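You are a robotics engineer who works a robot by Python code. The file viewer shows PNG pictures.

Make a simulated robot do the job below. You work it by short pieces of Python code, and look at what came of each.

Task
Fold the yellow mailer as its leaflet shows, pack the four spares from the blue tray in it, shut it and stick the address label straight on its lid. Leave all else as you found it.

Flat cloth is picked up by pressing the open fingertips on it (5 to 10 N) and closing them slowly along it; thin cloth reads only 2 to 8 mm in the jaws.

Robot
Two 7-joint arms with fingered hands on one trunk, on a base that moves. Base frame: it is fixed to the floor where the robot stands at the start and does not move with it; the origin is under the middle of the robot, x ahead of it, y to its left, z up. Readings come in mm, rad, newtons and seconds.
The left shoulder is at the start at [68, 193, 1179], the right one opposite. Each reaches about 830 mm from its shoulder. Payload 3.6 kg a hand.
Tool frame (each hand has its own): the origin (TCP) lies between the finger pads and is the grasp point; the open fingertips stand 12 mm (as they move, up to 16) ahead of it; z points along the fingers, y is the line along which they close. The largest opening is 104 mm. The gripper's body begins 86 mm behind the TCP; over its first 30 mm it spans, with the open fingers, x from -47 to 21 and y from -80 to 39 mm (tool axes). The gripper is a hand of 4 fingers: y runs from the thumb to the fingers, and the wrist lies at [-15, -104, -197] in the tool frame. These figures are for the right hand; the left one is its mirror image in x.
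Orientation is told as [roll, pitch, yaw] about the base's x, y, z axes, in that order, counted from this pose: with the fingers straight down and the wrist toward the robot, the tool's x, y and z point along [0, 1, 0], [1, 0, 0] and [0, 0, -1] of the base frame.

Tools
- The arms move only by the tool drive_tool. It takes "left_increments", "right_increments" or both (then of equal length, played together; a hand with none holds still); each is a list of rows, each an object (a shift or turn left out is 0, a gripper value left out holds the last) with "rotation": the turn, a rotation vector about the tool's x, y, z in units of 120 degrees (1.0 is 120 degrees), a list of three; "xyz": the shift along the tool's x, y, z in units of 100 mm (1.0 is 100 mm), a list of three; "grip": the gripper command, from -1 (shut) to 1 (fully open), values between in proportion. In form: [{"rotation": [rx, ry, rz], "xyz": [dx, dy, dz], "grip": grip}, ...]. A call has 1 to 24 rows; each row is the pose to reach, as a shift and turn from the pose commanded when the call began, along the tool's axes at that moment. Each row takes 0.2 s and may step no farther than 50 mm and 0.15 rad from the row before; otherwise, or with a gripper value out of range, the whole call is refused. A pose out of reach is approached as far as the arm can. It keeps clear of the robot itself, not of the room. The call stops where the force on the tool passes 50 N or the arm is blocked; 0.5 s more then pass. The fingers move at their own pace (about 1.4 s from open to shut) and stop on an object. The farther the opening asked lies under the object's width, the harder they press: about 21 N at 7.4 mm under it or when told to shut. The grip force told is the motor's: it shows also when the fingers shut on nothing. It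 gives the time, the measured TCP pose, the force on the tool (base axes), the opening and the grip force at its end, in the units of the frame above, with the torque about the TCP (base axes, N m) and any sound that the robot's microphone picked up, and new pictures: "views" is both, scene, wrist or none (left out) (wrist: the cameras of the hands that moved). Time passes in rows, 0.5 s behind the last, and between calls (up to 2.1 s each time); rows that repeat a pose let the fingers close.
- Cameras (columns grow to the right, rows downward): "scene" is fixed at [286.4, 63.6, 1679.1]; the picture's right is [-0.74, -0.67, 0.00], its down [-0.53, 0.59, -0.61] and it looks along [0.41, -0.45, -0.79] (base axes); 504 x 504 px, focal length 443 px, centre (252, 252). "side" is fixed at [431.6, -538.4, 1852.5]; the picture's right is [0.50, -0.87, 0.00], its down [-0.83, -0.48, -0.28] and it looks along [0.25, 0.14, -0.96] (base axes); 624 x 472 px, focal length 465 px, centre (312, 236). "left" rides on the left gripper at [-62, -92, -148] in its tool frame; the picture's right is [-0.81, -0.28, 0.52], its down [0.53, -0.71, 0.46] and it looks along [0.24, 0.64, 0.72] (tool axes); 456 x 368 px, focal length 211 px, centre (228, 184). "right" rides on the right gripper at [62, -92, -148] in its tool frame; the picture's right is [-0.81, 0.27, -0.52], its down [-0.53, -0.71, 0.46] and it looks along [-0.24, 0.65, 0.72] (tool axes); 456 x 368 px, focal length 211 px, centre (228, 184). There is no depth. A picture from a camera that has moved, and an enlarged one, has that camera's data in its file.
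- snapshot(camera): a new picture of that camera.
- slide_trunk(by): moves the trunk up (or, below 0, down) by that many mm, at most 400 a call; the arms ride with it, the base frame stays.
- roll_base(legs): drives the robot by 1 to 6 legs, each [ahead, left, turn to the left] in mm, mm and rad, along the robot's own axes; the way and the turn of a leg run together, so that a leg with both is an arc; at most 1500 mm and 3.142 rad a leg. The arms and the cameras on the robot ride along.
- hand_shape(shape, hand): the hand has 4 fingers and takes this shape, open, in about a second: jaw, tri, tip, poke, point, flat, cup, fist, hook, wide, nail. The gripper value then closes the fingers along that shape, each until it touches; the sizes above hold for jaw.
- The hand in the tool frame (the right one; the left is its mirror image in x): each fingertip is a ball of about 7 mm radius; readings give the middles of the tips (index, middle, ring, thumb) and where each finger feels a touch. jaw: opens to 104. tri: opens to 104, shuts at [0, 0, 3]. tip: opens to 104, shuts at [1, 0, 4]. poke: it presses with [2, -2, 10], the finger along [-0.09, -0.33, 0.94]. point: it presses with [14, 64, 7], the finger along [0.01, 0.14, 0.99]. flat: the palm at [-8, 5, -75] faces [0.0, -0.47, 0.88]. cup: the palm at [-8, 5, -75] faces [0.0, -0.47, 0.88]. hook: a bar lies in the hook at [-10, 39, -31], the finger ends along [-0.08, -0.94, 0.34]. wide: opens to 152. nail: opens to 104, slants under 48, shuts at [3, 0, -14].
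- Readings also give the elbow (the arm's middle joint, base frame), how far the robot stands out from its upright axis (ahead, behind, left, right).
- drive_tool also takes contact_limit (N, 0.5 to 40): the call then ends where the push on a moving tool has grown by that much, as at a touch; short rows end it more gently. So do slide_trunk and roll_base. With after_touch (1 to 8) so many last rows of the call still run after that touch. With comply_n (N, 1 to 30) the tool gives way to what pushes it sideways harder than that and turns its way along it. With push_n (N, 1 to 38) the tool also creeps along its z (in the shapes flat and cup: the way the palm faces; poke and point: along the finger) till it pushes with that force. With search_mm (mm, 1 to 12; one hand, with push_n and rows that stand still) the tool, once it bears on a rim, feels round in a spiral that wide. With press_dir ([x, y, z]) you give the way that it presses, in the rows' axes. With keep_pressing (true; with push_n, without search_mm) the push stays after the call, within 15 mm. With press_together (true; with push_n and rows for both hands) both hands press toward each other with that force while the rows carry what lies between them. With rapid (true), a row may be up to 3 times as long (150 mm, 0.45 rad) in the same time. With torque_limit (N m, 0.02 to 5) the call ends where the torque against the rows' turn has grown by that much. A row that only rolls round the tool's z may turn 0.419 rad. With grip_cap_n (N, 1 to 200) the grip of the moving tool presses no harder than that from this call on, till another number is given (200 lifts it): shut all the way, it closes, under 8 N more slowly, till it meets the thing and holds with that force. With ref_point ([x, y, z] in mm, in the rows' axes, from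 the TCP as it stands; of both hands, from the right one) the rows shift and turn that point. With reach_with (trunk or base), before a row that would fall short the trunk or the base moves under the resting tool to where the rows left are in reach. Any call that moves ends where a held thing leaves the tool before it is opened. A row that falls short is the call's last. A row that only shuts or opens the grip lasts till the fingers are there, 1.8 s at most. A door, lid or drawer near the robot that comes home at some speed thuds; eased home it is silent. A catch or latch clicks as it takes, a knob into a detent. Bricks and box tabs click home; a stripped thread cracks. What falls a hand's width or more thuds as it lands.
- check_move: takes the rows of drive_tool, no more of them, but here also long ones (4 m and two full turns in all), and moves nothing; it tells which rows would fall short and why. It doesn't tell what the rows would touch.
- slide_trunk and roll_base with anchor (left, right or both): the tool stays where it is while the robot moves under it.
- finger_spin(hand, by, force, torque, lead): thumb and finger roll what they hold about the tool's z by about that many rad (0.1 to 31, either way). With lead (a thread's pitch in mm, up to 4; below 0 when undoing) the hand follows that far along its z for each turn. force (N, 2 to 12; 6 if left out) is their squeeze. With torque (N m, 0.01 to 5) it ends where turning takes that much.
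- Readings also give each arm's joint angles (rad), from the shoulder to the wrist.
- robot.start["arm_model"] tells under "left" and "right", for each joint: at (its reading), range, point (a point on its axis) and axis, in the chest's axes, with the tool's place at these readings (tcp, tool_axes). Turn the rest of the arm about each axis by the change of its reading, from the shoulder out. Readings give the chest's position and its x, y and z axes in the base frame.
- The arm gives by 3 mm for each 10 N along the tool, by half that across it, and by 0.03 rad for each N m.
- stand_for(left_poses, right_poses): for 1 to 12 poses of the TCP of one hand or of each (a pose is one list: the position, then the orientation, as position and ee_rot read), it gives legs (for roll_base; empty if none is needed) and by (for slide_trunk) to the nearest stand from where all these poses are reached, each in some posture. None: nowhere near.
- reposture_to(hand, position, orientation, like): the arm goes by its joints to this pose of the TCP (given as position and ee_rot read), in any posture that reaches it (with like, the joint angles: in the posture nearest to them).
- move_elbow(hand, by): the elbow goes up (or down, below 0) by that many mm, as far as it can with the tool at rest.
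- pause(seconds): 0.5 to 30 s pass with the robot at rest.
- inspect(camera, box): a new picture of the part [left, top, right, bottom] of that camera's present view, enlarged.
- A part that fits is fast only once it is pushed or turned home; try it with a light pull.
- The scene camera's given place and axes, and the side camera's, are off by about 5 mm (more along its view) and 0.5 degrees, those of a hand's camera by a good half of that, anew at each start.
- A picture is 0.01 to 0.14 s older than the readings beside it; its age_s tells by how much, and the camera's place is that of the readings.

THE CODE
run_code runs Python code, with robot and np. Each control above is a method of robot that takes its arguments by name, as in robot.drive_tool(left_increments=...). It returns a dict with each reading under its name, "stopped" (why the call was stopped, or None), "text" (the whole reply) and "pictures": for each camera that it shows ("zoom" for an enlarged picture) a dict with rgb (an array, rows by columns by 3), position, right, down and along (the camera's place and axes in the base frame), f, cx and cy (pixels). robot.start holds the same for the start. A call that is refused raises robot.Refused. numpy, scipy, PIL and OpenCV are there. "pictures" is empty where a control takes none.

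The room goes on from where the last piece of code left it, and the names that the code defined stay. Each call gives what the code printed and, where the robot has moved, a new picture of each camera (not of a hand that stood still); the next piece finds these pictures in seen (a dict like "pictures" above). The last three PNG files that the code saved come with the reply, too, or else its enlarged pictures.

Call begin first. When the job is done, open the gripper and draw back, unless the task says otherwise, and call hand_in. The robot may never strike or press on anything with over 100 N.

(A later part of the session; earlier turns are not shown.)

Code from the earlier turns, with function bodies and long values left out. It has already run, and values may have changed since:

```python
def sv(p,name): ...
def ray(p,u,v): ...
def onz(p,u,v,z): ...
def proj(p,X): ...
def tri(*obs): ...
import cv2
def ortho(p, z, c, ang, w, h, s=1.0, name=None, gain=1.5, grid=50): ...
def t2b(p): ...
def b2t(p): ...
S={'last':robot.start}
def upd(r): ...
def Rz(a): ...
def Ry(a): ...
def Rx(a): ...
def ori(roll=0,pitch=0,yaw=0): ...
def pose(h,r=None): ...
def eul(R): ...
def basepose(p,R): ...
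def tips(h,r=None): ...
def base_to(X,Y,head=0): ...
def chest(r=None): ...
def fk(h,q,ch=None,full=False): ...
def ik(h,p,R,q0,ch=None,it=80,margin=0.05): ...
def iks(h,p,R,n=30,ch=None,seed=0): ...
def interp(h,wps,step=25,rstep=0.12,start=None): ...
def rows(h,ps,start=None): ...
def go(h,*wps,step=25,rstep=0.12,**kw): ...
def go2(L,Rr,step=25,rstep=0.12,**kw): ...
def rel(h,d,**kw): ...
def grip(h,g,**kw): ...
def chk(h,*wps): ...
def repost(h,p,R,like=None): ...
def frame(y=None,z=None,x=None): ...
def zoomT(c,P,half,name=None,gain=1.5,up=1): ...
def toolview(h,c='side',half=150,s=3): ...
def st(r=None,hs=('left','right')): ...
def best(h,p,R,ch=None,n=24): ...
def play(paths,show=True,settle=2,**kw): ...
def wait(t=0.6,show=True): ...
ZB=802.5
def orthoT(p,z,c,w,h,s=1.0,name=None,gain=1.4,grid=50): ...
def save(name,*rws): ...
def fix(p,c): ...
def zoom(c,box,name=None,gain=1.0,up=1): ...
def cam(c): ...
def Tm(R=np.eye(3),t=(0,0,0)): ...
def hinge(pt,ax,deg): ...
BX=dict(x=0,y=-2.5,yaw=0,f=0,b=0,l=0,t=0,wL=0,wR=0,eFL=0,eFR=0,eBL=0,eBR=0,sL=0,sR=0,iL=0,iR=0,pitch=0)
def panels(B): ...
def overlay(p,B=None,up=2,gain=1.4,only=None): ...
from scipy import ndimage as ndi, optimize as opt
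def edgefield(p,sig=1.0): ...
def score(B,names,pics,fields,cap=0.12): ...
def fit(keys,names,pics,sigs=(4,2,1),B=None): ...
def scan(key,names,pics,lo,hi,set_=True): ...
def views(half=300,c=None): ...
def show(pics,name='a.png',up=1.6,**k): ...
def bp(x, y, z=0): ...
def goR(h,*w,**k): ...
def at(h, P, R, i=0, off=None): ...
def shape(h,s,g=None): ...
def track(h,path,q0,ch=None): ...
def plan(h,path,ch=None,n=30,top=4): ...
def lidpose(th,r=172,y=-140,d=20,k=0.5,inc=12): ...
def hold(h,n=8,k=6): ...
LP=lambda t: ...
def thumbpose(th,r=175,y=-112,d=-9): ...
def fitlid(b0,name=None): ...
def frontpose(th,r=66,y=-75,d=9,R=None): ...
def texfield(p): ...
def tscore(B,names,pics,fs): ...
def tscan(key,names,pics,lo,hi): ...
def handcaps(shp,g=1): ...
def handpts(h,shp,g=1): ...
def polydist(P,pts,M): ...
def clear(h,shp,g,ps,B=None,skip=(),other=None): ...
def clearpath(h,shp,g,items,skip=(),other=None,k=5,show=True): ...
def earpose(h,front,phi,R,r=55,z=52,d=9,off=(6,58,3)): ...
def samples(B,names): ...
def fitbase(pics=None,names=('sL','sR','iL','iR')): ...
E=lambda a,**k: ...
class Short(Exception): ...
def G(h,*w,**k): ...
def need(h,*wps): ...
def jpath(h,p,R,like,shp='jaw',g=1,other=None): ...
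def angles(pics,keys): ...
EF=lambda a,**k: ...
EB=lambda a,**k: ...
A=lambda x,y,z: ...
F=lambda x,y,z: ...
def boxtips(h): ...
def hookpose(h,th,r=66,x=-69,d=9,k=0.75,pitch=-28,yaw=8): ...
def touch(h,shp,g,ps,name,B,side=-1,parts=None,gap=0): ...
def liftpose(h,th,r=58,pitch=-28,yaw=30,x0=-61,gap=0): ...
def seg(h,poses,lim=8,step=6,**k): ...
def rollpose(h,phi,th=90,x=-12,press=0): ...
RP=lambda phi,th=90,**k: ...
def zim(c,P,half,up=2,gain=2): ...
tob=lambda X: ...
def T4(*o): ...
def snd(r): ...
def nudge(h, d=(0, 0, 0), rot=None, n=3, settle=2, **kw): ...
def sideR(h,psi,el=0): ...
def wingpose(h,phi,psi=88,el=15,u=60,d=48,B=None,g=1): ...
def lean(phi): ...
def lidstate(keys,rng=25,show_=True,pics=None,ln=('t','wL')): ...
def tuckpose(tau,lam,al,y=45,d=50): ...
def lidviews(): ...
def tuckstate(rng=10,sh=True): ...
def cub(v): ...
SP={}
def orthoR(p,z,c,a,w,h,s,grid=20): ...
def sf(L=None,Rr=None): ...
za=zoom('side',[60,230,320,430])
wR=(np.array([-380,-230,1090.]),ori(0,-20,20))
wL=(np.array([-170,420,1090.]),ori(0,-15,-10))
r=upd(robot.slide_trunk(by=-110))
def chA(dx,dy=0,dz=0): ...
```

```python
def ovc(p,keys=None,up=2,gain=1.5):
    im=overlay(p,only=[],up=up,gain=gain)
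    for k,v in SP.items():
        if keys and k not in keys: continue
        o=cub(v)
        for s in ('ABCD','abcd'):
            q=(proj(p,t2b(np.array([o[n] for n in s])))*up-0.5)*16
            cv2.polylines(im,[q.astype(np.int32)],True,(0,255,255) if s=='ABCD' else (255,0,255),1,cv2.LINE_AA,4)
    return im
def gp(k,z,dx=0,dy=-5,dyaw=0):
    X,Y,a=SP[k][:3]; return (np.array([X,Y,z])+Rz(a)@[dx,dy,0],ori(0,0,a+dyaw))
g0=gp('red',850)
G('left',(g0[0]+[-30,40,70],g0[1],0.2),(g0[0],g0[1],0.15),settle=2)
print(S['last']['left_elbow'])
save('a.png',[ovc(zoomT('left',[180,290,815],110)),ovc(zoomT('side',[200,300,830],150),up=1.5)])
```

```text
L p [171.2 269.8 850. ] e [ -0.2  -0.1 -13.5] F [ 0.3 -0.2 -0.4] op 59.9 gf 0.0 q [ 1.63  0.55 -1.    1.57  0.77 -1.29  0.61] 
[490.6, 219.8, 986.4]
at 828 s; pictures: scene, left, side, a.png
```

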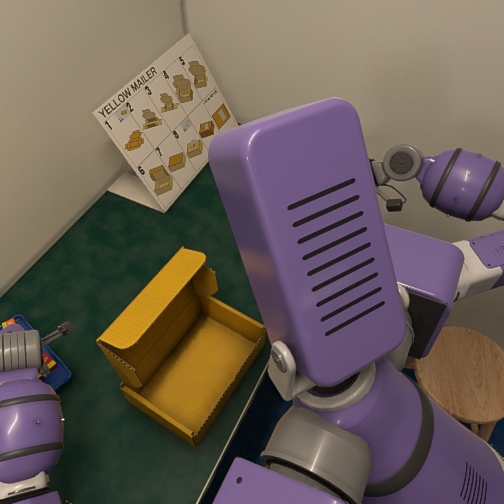

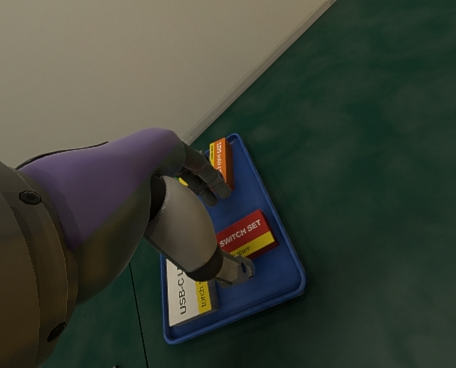

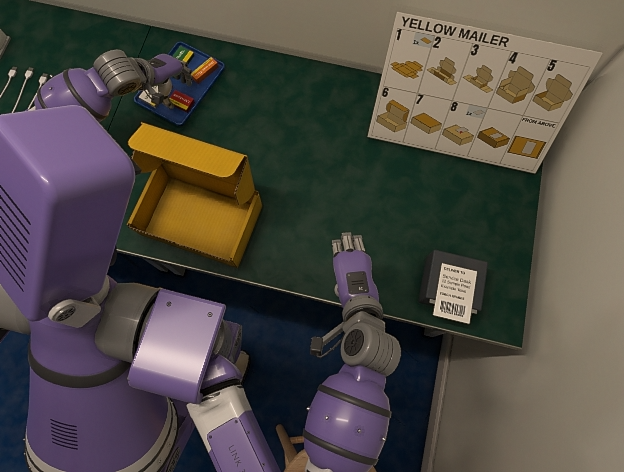

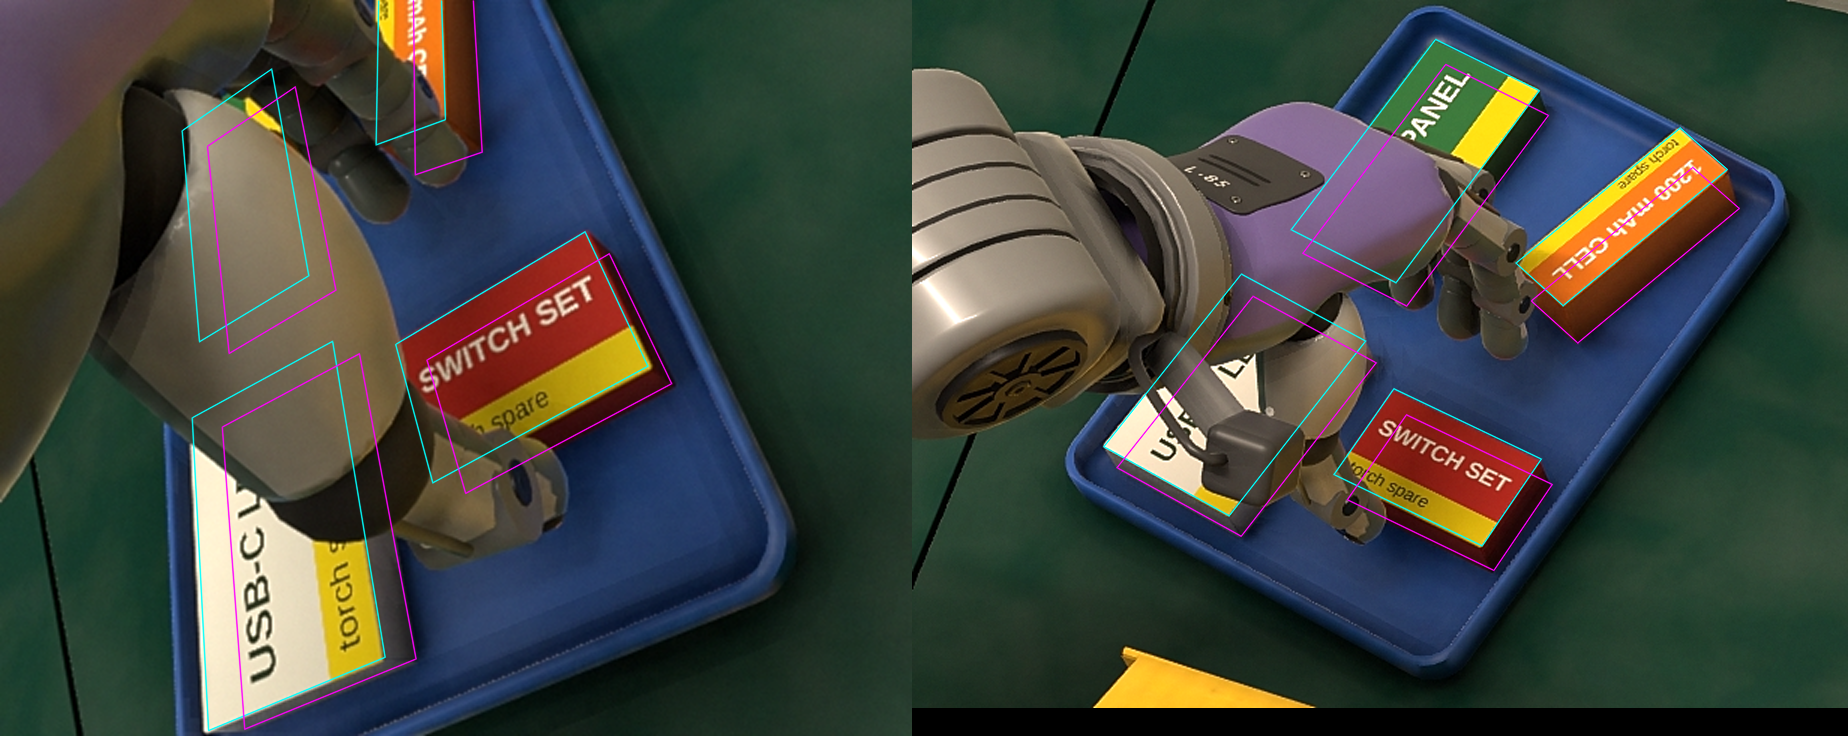

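```python
def pick(ps,op,cap=10,zl=822):
    p,R=ps
    G('left',(np.array([p[0],p[1],zl+6]),R,op/52-1),step=8,settle=1,contact_limit=3)
    r=G('left',(np.array([p[0],p[1],810.]),R,op/52-1),step=2,contact_limit=2.5)
    z=pose('left')[0][2]
    r=nudge('left',(0,0,2.0),n=1,settle=1)
    r=grip('left',-1,grip_cap_n=cap)
    return z
z=pick(gp('red',815),56)
p,R=pose('left')
G('left',(p+[0,0,25],R),step=6,settle=1)
save('a.png',[ovc(zoomT('left',[180,290,825],100),keys=['white']),ovc(zoomT('side',[200,300,830],150),up=1.5,keys=['white'])])
```

```text
L p [169.9 272.9 825.6] e [  0.2   0.1 -13.5] F [-0.9 -0.1  0.4] op 56.1 gf 0.1 q [ 1.59  0.55 -1.02  1.56  0.74 -1.25  0.61] 
L p [170.3 270.7 816.3] e [  0.2   0.1 -13.5] F [ 1.  -1.   0.5] op 56.0 gf 0.0 q [ 1.58  0.54 -1.02  1.54  0.72 -1.23  0.61] {'touch': [None, [7.3, 35.1, 12.1], None, None]}
  stopped: stopped in row 8 (left hand): the force on the tool changed by as much as was asked; the commanded pose now lies on the row's line, as far along as the tool got 
L p [170.3 271.3 817.4] e [  0.2   0.1 -13.5] F [0.8 0.3 0.6] op 55.9 gf 0.0 q [ 1.58  0.54 -1.02  1.54  0.72 -1.24  0.61] 
L p [170.3 271.3 817.5] e [  0.2   0.1 -13.5] F [-0.1 -0.2  0.1] op 31.4 gf 9.8 q [ 1.58  0.54 -1.02  1.54  0.72 -1.24  0.61] {'touch': [[-6.3, 16.8, 4.0], [9.5, 17.1, 3.0], [27.0, 14.5, 0.0], [-0.4, -18.8, 3.2]]}
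L p [171.1 271.7 842.4] e [  0.2   0.1 -13.5] F [ 0.2  0.7 -0.5] op 29.2 gf 10.2 q [ 1.61  0.55 -1.    1.56  0.75 -1.29  0.6 ] {'touch': [[-6.2, 15.5, 4.5], [11.1, 15.4, 3.9], [26.5, 14.1, 0.0], [0.0, -19.8, 2.6]]}
at 835 s; pictures: scene, left, side, a.png
```

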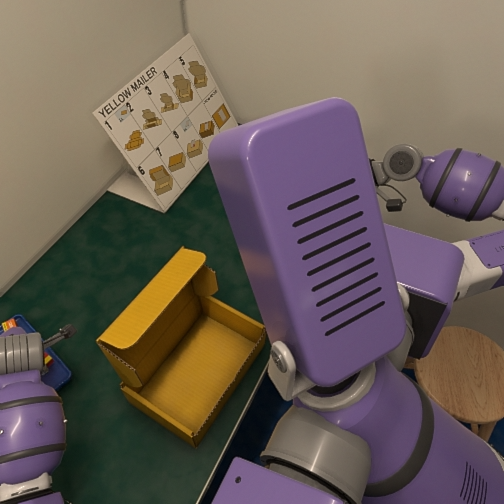

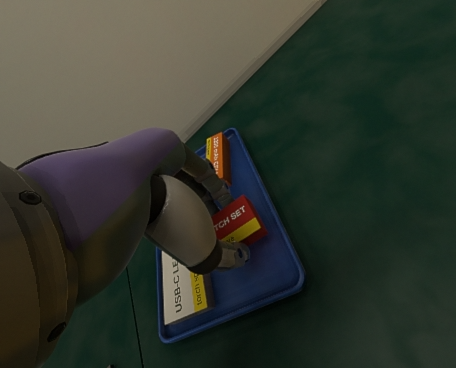

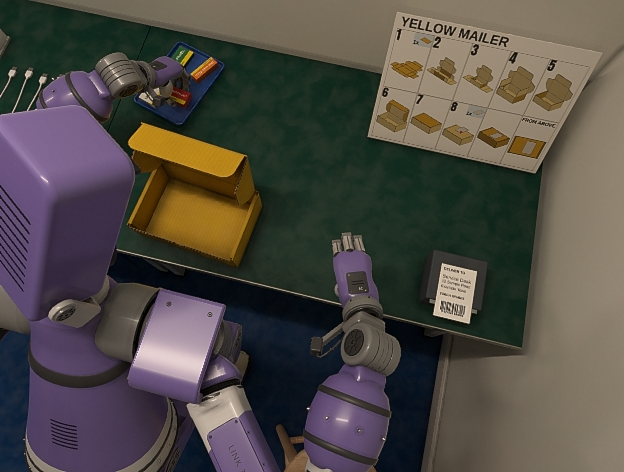

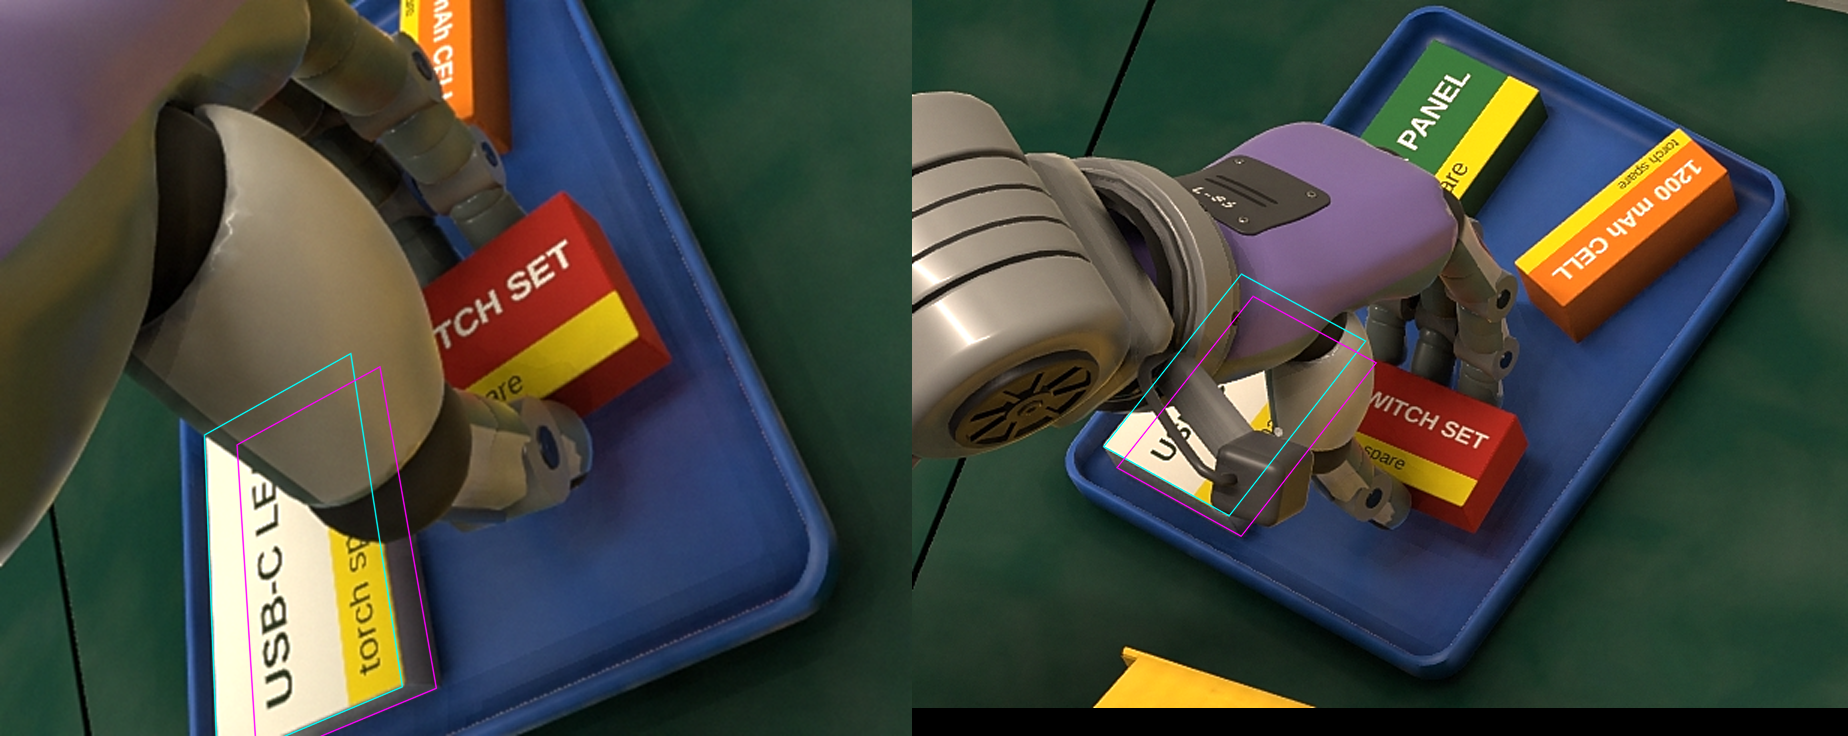

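```python
def carry_back():
    p,R=pose('left')
    G('left',(np.array([p[0],p[1],900.]),R),(np.array([110,400,940.]),ori(0,0,-10)),step=20)
    r=base_to(-650,170); st(r,['left'])
def placepath(x,y,dyaw=0):
    R=Rz(BX['yaw'])@ori(0,0,dyaw)
    return [(np.array([-200,390,950.]),R),(bp(-75,170,130),R),(bp(-55,y,120),R),(bp(min(x,-22),y,75),R),(bp(x,y,45),R),(bp(x,y,24),R)]
carry_back()
PP=placepath(-3,-75)
def dens(P,n=5): return [((a[0]*(1-t)+b[0]*t),b[1]) for a,b in zip(P[:-1],P[1:]) for t in np.linspace(0,1,n)]
clearpath('left','jaw',36/52-1,[(a,{}) for a in dens([pose('left')]+PP)],k=8)
print(chk('left',*PP))
```

```text
L p [107.  400.2 939.3] e [ -0.3  -0.3 -10.5] F [0.1 0.  0.1] op 28.5 gf 10.2 q [ 1.62  0.94 -0.79  1.88  1.03 -1.44  0.55] {'touch': [[-5.6, 15.2, 3.9], [11.1, 15.0, 4.3], [27.0, 14.7, 0.7], [-0.6, -20.5, 2.9]]}
base [-646.56  166.16    0.  ] -0.05825219292852455 None
L p [-70.1 397.5 939.7] e [-0.3 -0.1 -9.9] F [-0.4 -1.  -0.8] op 28.5 gf 10.1 q [ 1.62  0.94 -0.79  1.88  1.03 -1.44  0.56] {'touch': [[-6.2, 16.7, 4.2], [10.7, 15.7, 3.6], [27.1, 14.9, -0.4], [-0.5, -20.4, 3.1]]}
   base:12(M2@29) table:15(M2@29) f:18(T2@17) wR:19(palm0@24) iR:24(I0@29) eBR:27(I0@29) eFR:28(T0@29) sR:30(I0@29)
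every row is in reach
left fingertips at the last pose, as now bent (base frame): [[638.0, -210.0, 822.0], [635.0, -194.0, 822.0], [631.0, -178.0, 826.0], [591.0, -213.0, 823.0]]
at 839 s; pictures: scene, right, left, side
```

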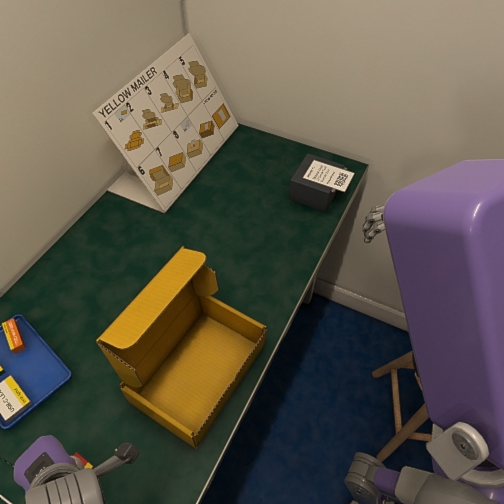

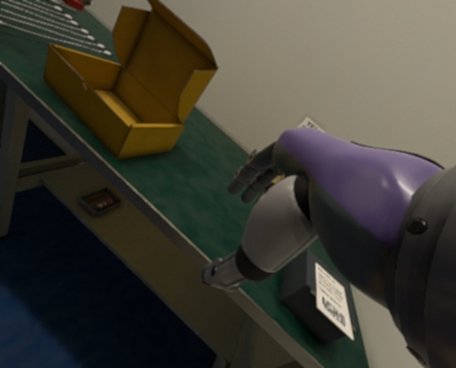

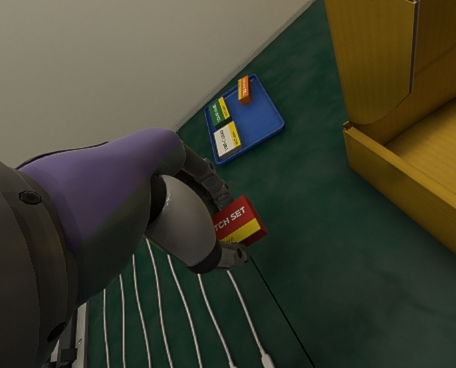

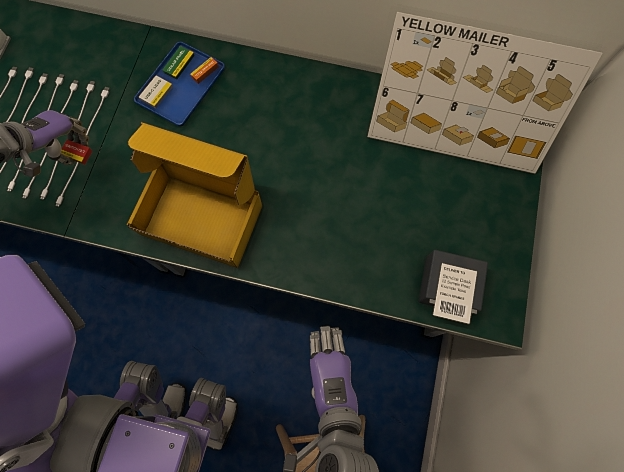

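```python
def place(PP,op,zmin=8):
    G('left',*PP[:3],step=22)
    G('left',*PP[3:],step=10,settle=1,contact_limit=4)
    p,R=PP[-1]
    r=G('left',(np.array([p[0],p[1],ZB+zmin]),R),step=2,contact_limit=2.5)
    r=nudge('left',(0,0,0.7),n=1,settle=1)
    r=grip('left',op/52-1)
    G('left',(PP[-1][0],R),PP[-2],PP[-3],PP[-4],step=12)
place(PP,52)
G('left',PP[1],PP[0],step=22)
pics=views(200,bp(0,0,40)); show(pics,'a.png',up=1.5,only=['f','sL','sR','wL','wR'])
```

```text
L p [-182.6   61.5  921.5] e [-0.1  0.1 -4.8] F [-0.1 -0.2 -0.2] op 30.0 gf 10.3 q [ 2.06  0.13 -1.46  1.92  0.88 -1.75  1.6 ] {'touch': [[-6.2, 16.4, 3.5], [9.7, 16.6, 3.5], [26.6, 14.7, 0.1], [0.3, -20.3, 3.3]]}
L p [-128.5   56.5  826.6] e [-0.1  0.1 -4.8] F [ 0.3  0.6 -0.1] op 30.7 gf 10.1 q [ 1.91  0.12 -1.59  1.69  0.7  -1.51  1.52] {'touch': [[-5.9, 17.0, 4.3], [10.8, 16.1, 4.1], [27.2, 14.7, 0.1], [-0.1, -20.1, 3.2]]}
L p [-129.7   55.1  816.7] e [-0.1  0.1 -4.8] F [0.4 0.8 1.1] op 31.6 gf 10.3 q [ 1.91  0.12 -1.62  1.68  0.7  -1.48  1.53] {'touch': [[-5.7, 16.0, 3.6], [11.2, 14.8, 2.9], [27.0, 14.8, -0.2], [0.0, -20.4, 3.2]]}
  stopped: stopped in row 9 (left hand): the force on the tool changed by as much as was asked; the commanded pose now lies on the row's line, as far along as the tool got 
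L p [-129.6   55.1  817.1] e [ 0.2 -0.2 -5.2] F [-0.4  0.2 -0.1] op 31.6 gf 10.4 q [ 1.91  0.12 -1.62  1.68  0.69 -1.48  1.53] {'touch': [[-6.3, 16.1, 4.2], [10.8, 14.8, 2.8], [26.6, 14.8, -0.1], [0.0, -20.7, 3.4]]}
L p [-129.6   55.1  817.1] e [ 0.2 -0.2 -5.2] F [ 0.1 -0.   0.1] op 51.1 gf 0.1 q [ 1.91  0.12 -1.62  1.68  0.69 -1.48  1.53] 
L p [-182.3   62.7  922.7] e [ 0.2 -0.2 -5.2] F [0.  0.4 0.6] op 51.2 gf 0.1 q [ 2.05  0.13 -1.45  1.93  0.87 -1.76  1.59] 
L p [-201.7  389.2  947.1] e [-0.2  0.1 -4.5] F [-0.1  0.4  0.1] op 51.2 gf 0.0 q [ 2.    1.32 -1.25  2.41  1.14 -1.37  1.03]
at 861 s; pictures: scene, left, side, a.png
```

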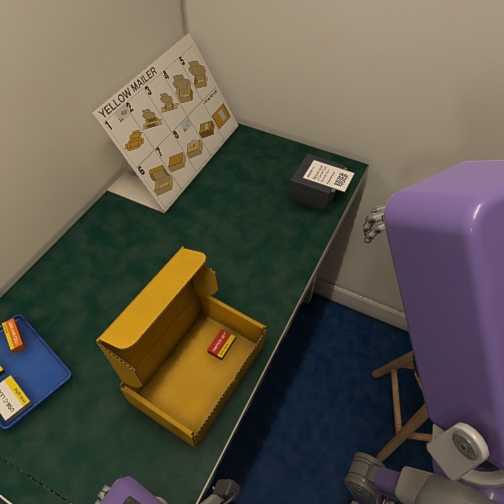

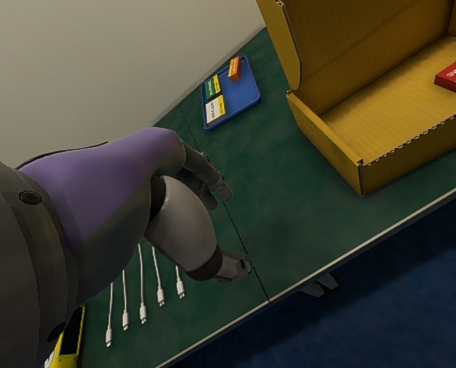

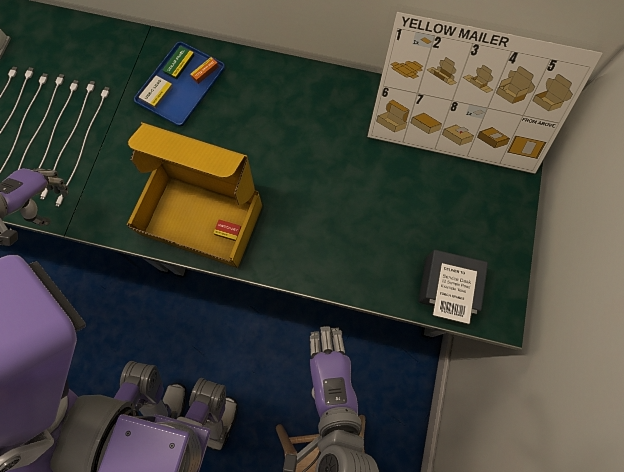

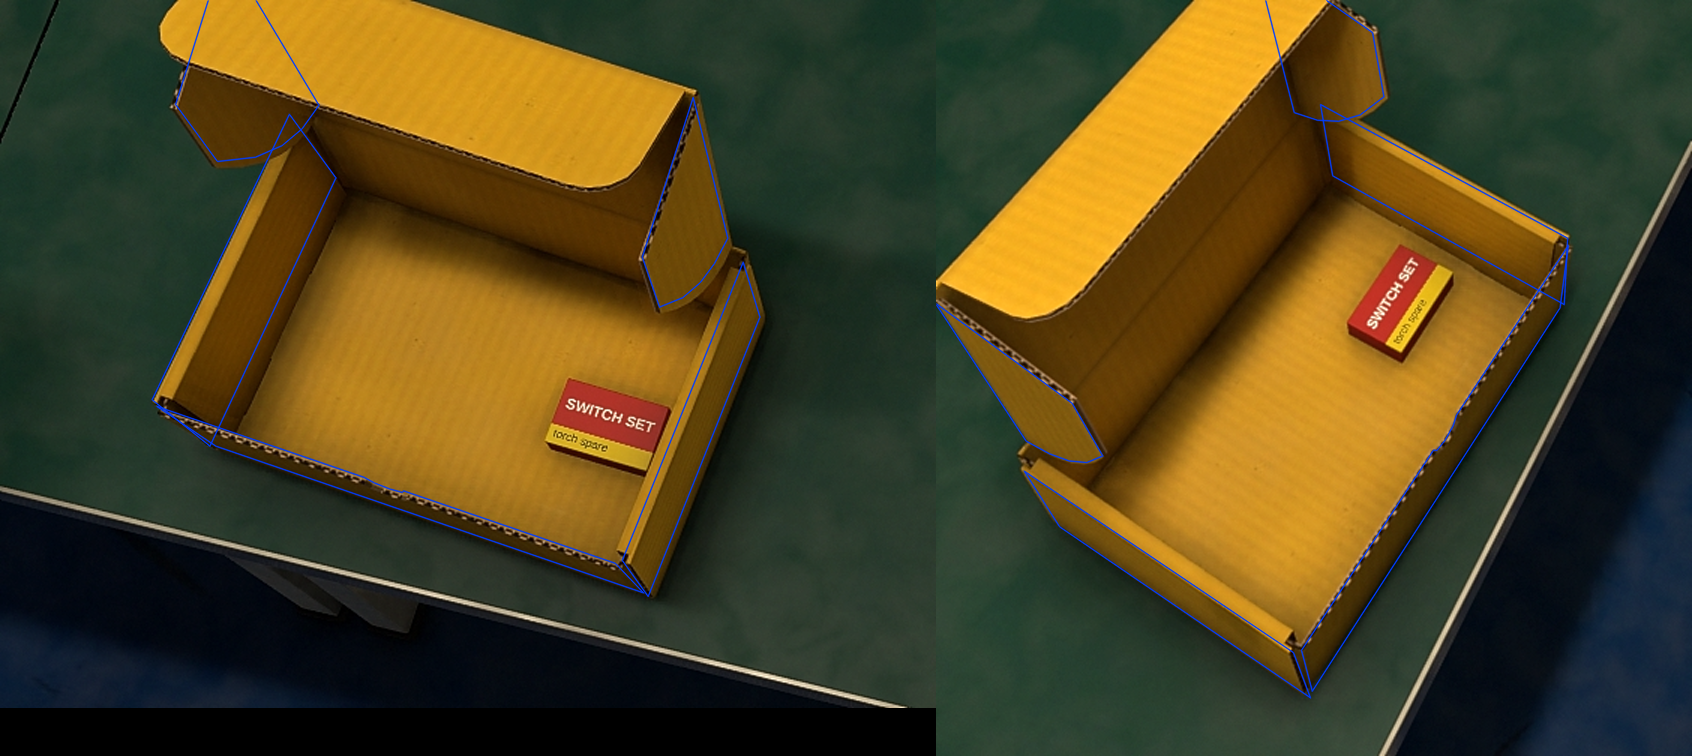

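```python
def to_tray():
    G('left',(np.array([-90,400,950.]),ori(0,0,-10)),step=25)
    r=base_to(-425,170); st(r,['left'])
to_tray()
del SP['red']
def drag(k,dX,dY,dyaw=0,op=30,dy=4,n=3):
    X,Y,a,L,W,z0,H=SP[k]; zt=z0+H
    p,R=gp(k,zt+11.5,dy=dy); g=op/52-1
    G('left',(p+[0,0,45],R,g),(p+[0,0,8],R,g),step=15,settle=1)
    G('left',(p-[0,0,5],R,g),step=2,contact_limit=2)
    p1,R1=pose('left')
    SP[k]=np.array([X+dX,Y+dY,a+dyaw,L,W,z0,H]); p2,R2=gp(k,p1[2],dy=dy)
    r=go('left',(p1,R1),(p1,R1),(p1,R1),(p2,R2),step=4,rstep=0.04,settle=1,push_n=n)
    goR('left',(p2+[0,0,40],R2),step=10,settle=1)
def look(): save('a.png',[ovc(zoomT('left',[220,300,815],130)),ovc(zoomT('side',[222,302,815],150),up=1.5)])
drag('orange',-45,22,14,dy=3)
look()
```

```text
L p [-89.4 397.9 949.7] e [ 0.1  0.2 -9.8] F [ 0.7  0.1 -0.2] op 51.2 gf 0.0 q [ 2.06  1.1  -1.34  1.96  1.19 -1.24  0.72] 
base [-420.87  168.27    0.  ] 0.11363514561072258 None
L p [137.1 401.1 948.7] e [ 0.1  0.1 -9.8] F [0.  0.4 0.6] op 51.2 gf 0.1 q [ 2.06  1.1  -1.34  1.96  1.18 -1.23  0.72] 
L p [272.5 248.7 843.9] e [  0.    0.1 -30.2] F [0.6 0.2 0.5] op 30.4 gf 0.0 q [ 1.92  0.45 -1.38  1.16  1.24 -0.94  0.19] 
L p [273.2 245.9 836.7] e [  0.    0.1 -30.1] F [-0.3  1.3 -0.9] op 31.4 gf 0.0 q [ 1.92  0.45 -1.41  1.14  1.25 -0.92  0.2 ] {'touch': [[-10.0, 23.4, 11.3], None, None, None]}
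  stopped: stopped in row 6 (left hand): the force on the tool changed by as much as was asked; the commanded pose now lies on the row's line, as far along as the tool got 
L p [230.4 270.4 837.3] e [  0.1  -0.5 -16. ] F [1.  0.3 3.5] op 30.1 gf 0.0 q [ 1.89  0.62 -1.43  1.51  0.96 -1.03  0.72] {'touch': [[-10.2, 23.3, 12.2], None, None, None]}
L p [226.6 269.7 874.4] e [  0.    0.4 -16. ] F [-0.1  0.5 -1. ] op 30.2 gf 0.1 q [ 1.95  0.62 -1.39  1.53  1.02 -1.12  0.69]
at 875 s; pictures: scene, right, left, side, a.png
```

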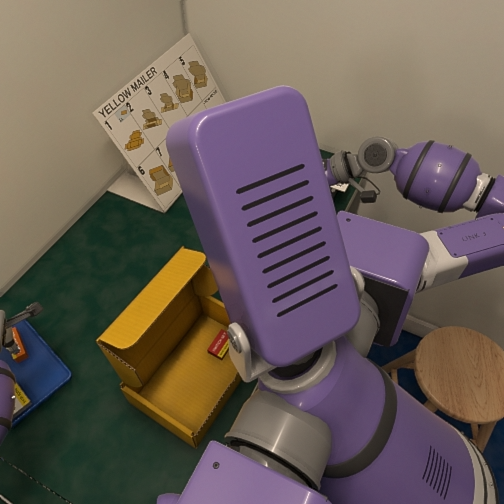

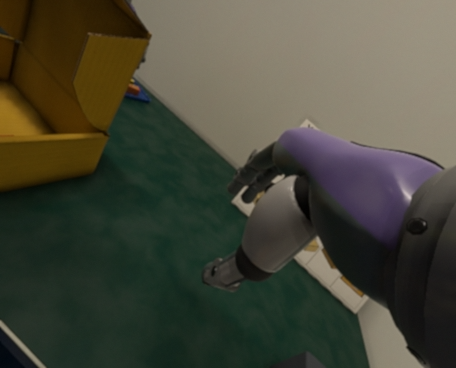

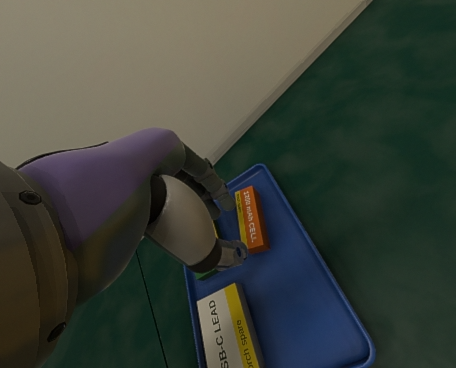

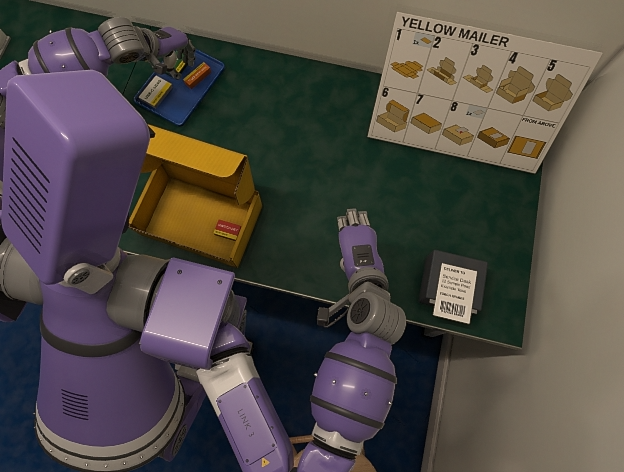

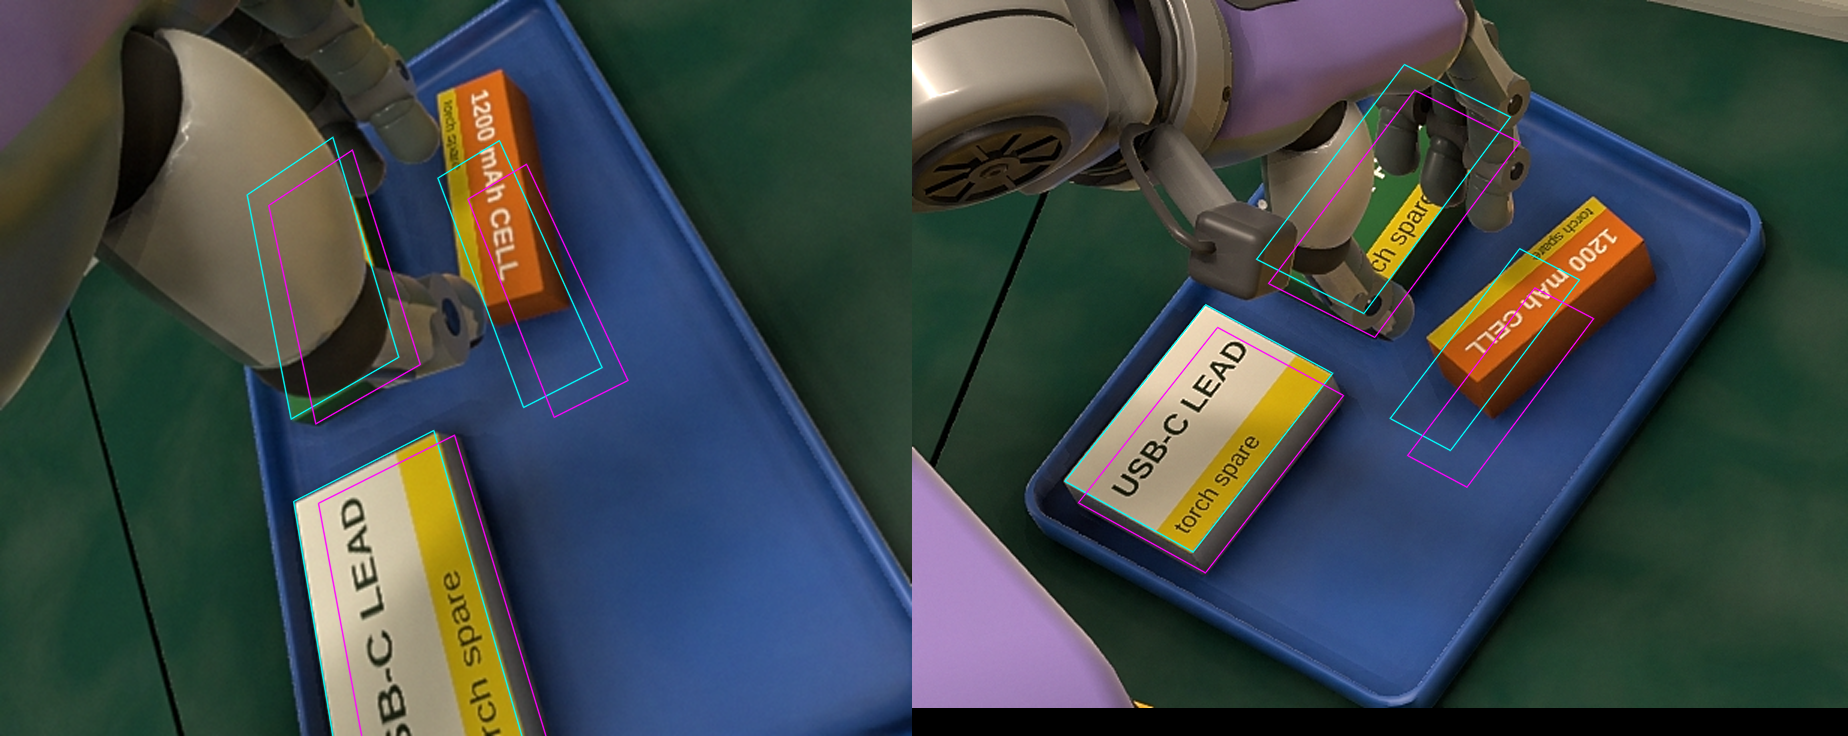

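```python
def refit(k,*views_):
    v0=SP[k].copy()
    def f(x):
        o=cub(np.r_[x,v0[3:]]); e=[]
        for p,sc,off,pts in views_:
            for n,u in pts.items(): e+=list(proj(p,t2b(o[n]))-(np.array(u)-off)/sc)
        return e
    r=opt.least_squares(f,v0[:3]); SP[k]=np.r_[r.x,v0[3:]]; print(k,SP[k].round(1),np.sqrt(np.mean(r.fun**2)).round(2),'tray',(Rz(15.5)@[r.x[0]-222,r.x[1]-302,0]).round(1))
ZS=zoomT('side',[222,302,815],150); ZL=zoomT('left',[220,300,815],130)
refit('orange',(ZS,1.5,[912,0],{'A':(1595,196),'B':(1644,238),'C':(1478,381),'D':(1427,335),'c':(1493,418),'b':(1657,275)}),(ZL,2,[0,0],{'A':(436,92),'B':(503,69),'c':(570,310)}))
ps=gp('orange',860,dy=0,dx=-2)
G('left',(ps[0],ps[1],88/52-1),step=12,settle=2)
print(tips('left')); look()
```

```text
orange [253.1 258.3 -29.3  72.3  23.  803.6  20.3] 1.06 tray [ 41.6 -33.8   0. ]
L p [250.6 259.1 860.7] e [  0.1  -0.2 -29.3] F [-0.2 -0.2 -0.3] op 89.6 gf 0.0 q [ 1.92  0.55 -1.37  1.33  1.19 -0.99  0.3 ] 
[[292.05 228.18 857.3 ]
 [301.19 244.03 857.22]
 [307.95 258.12 861.73]
 [205.33 284.71 857.59]]
at 876 s; pictures: scene, left, side, a.png
```

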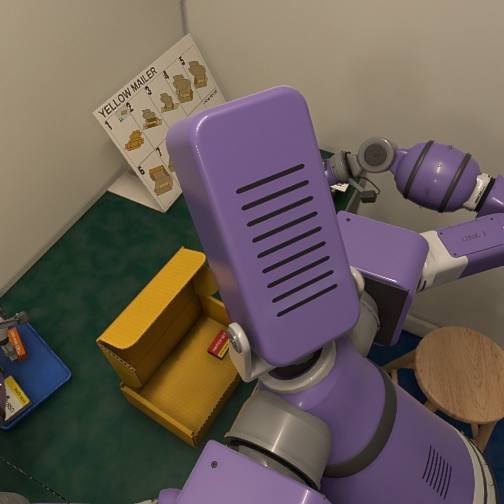

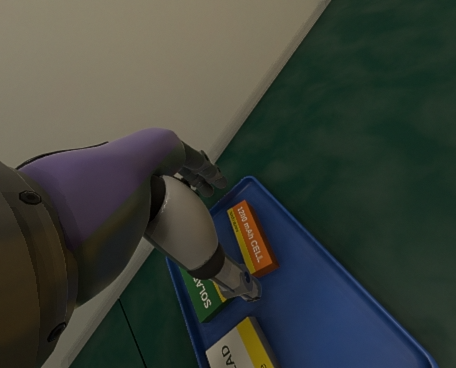

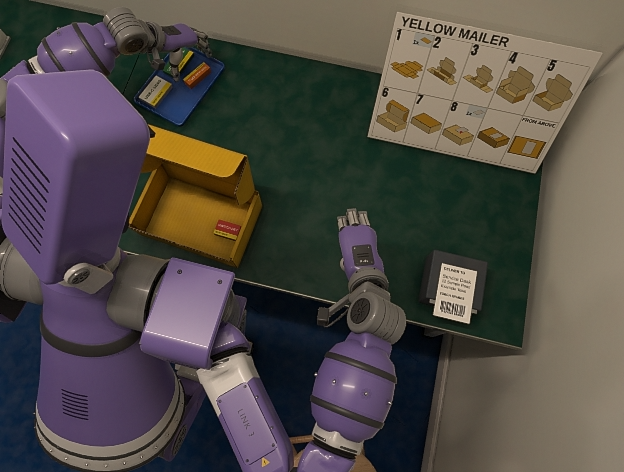

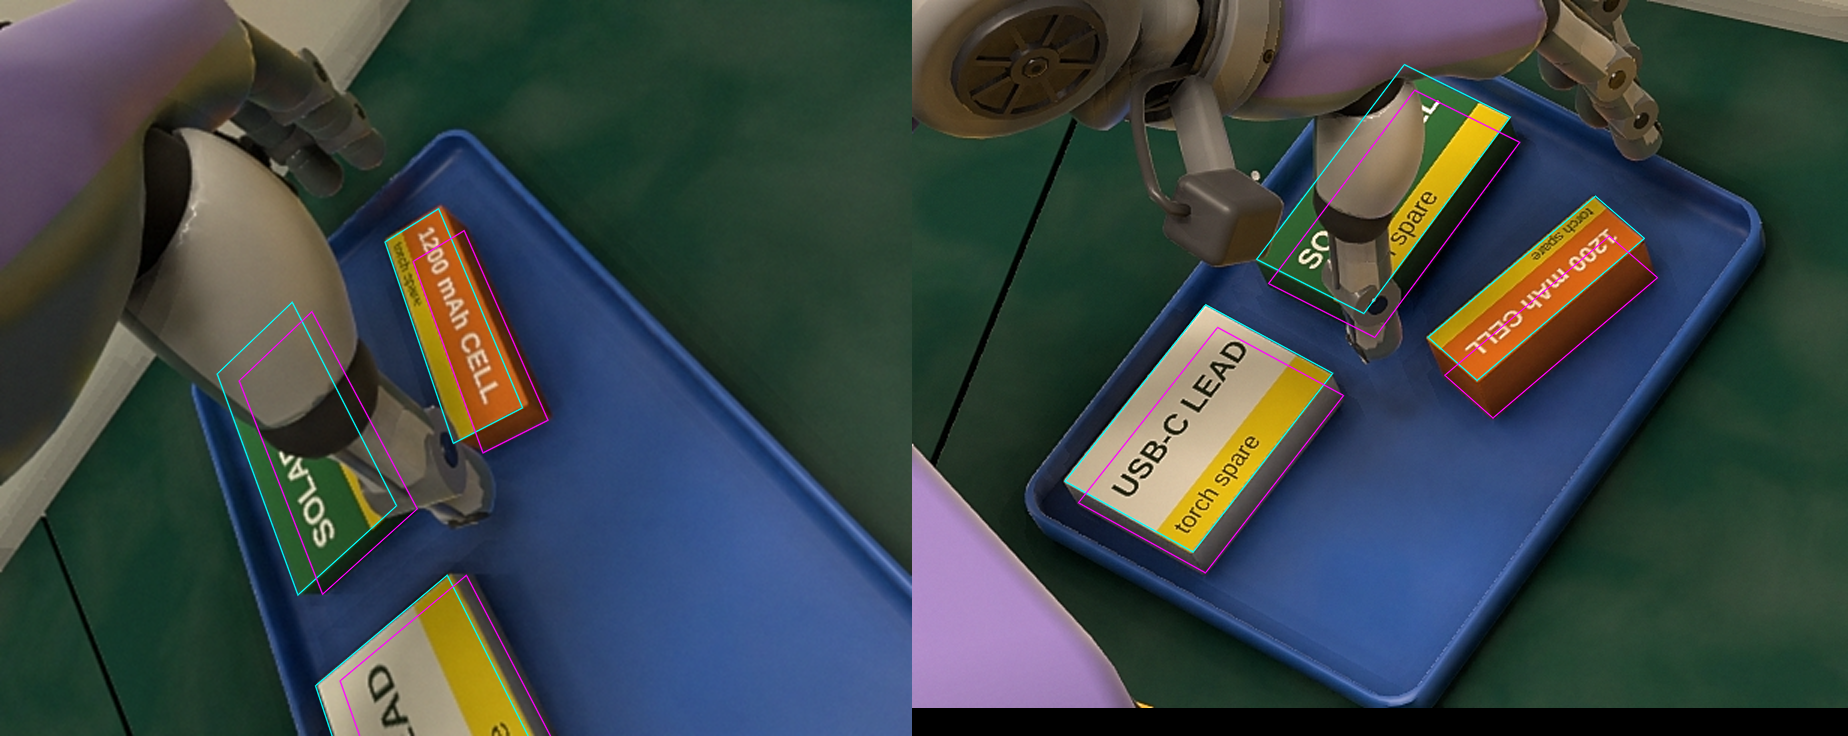

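```python
ps=gp('orange',820,dy=-2.5,dx=-2)
G('left',(ps[0]+[0,0,12],ps[1],86/52-1),step=8,contact_limit=3)
G('left',(ps[0],ps[1],86/52-1),step=3,contact_limit=2.5,settle=1)
r=grip('left',-1,grip_cap_n=10)
p,R=pose('left')
G('left',(p+[0,0,30],R),step=6,settle=1)
look()
```

```text
L p [249.1 259.3 831.8] e [  0.2  -0.2 -29.2] F [ 0.5 -0.3  0.1] op 85.7 gf 0.0 q [ 1.88  0.55 -1.4   1.31  1.17 -0.93  0.31] 
L p [251.8 256.5 820.3] e [ -0.3   0.1 -29.2] F [-0.2  0.4  0.6] op 85.7 gf 0.1 q [ 1.87  0.53 -1.4   1.28  1.17 -0.91  0.29] 
L p [251.8 256.5 820.4] e [ -0.3   0.1 -29.2] F [0.1 0.1 0.1] op 66.7 gf 9.7 q [ 1.87  0.53 -1.4   1.28  1.17 -0.91  0.29] {'touch': [[-6.8, 38.1, 4.4], [11.1, 38.1, 3.9], None, [0.0, -34.1, 3.1]]}
L p [251.  254.8 849.8] e [ -0.3   0.1 -29.2] F [ 0.4  0.7 -0.6] op 66.0 gf 10.3 q [ 1.91  0.53 -1.38  1.31  1.19 -0.97  0.3 ] {'touch': [[-6.1, 36.6, 3.8], [11.5, 37.6, 4.6], None, [0.0, -34.7, 4.2]]}
at 882 s; pictures: scene, left, side, a.png
```

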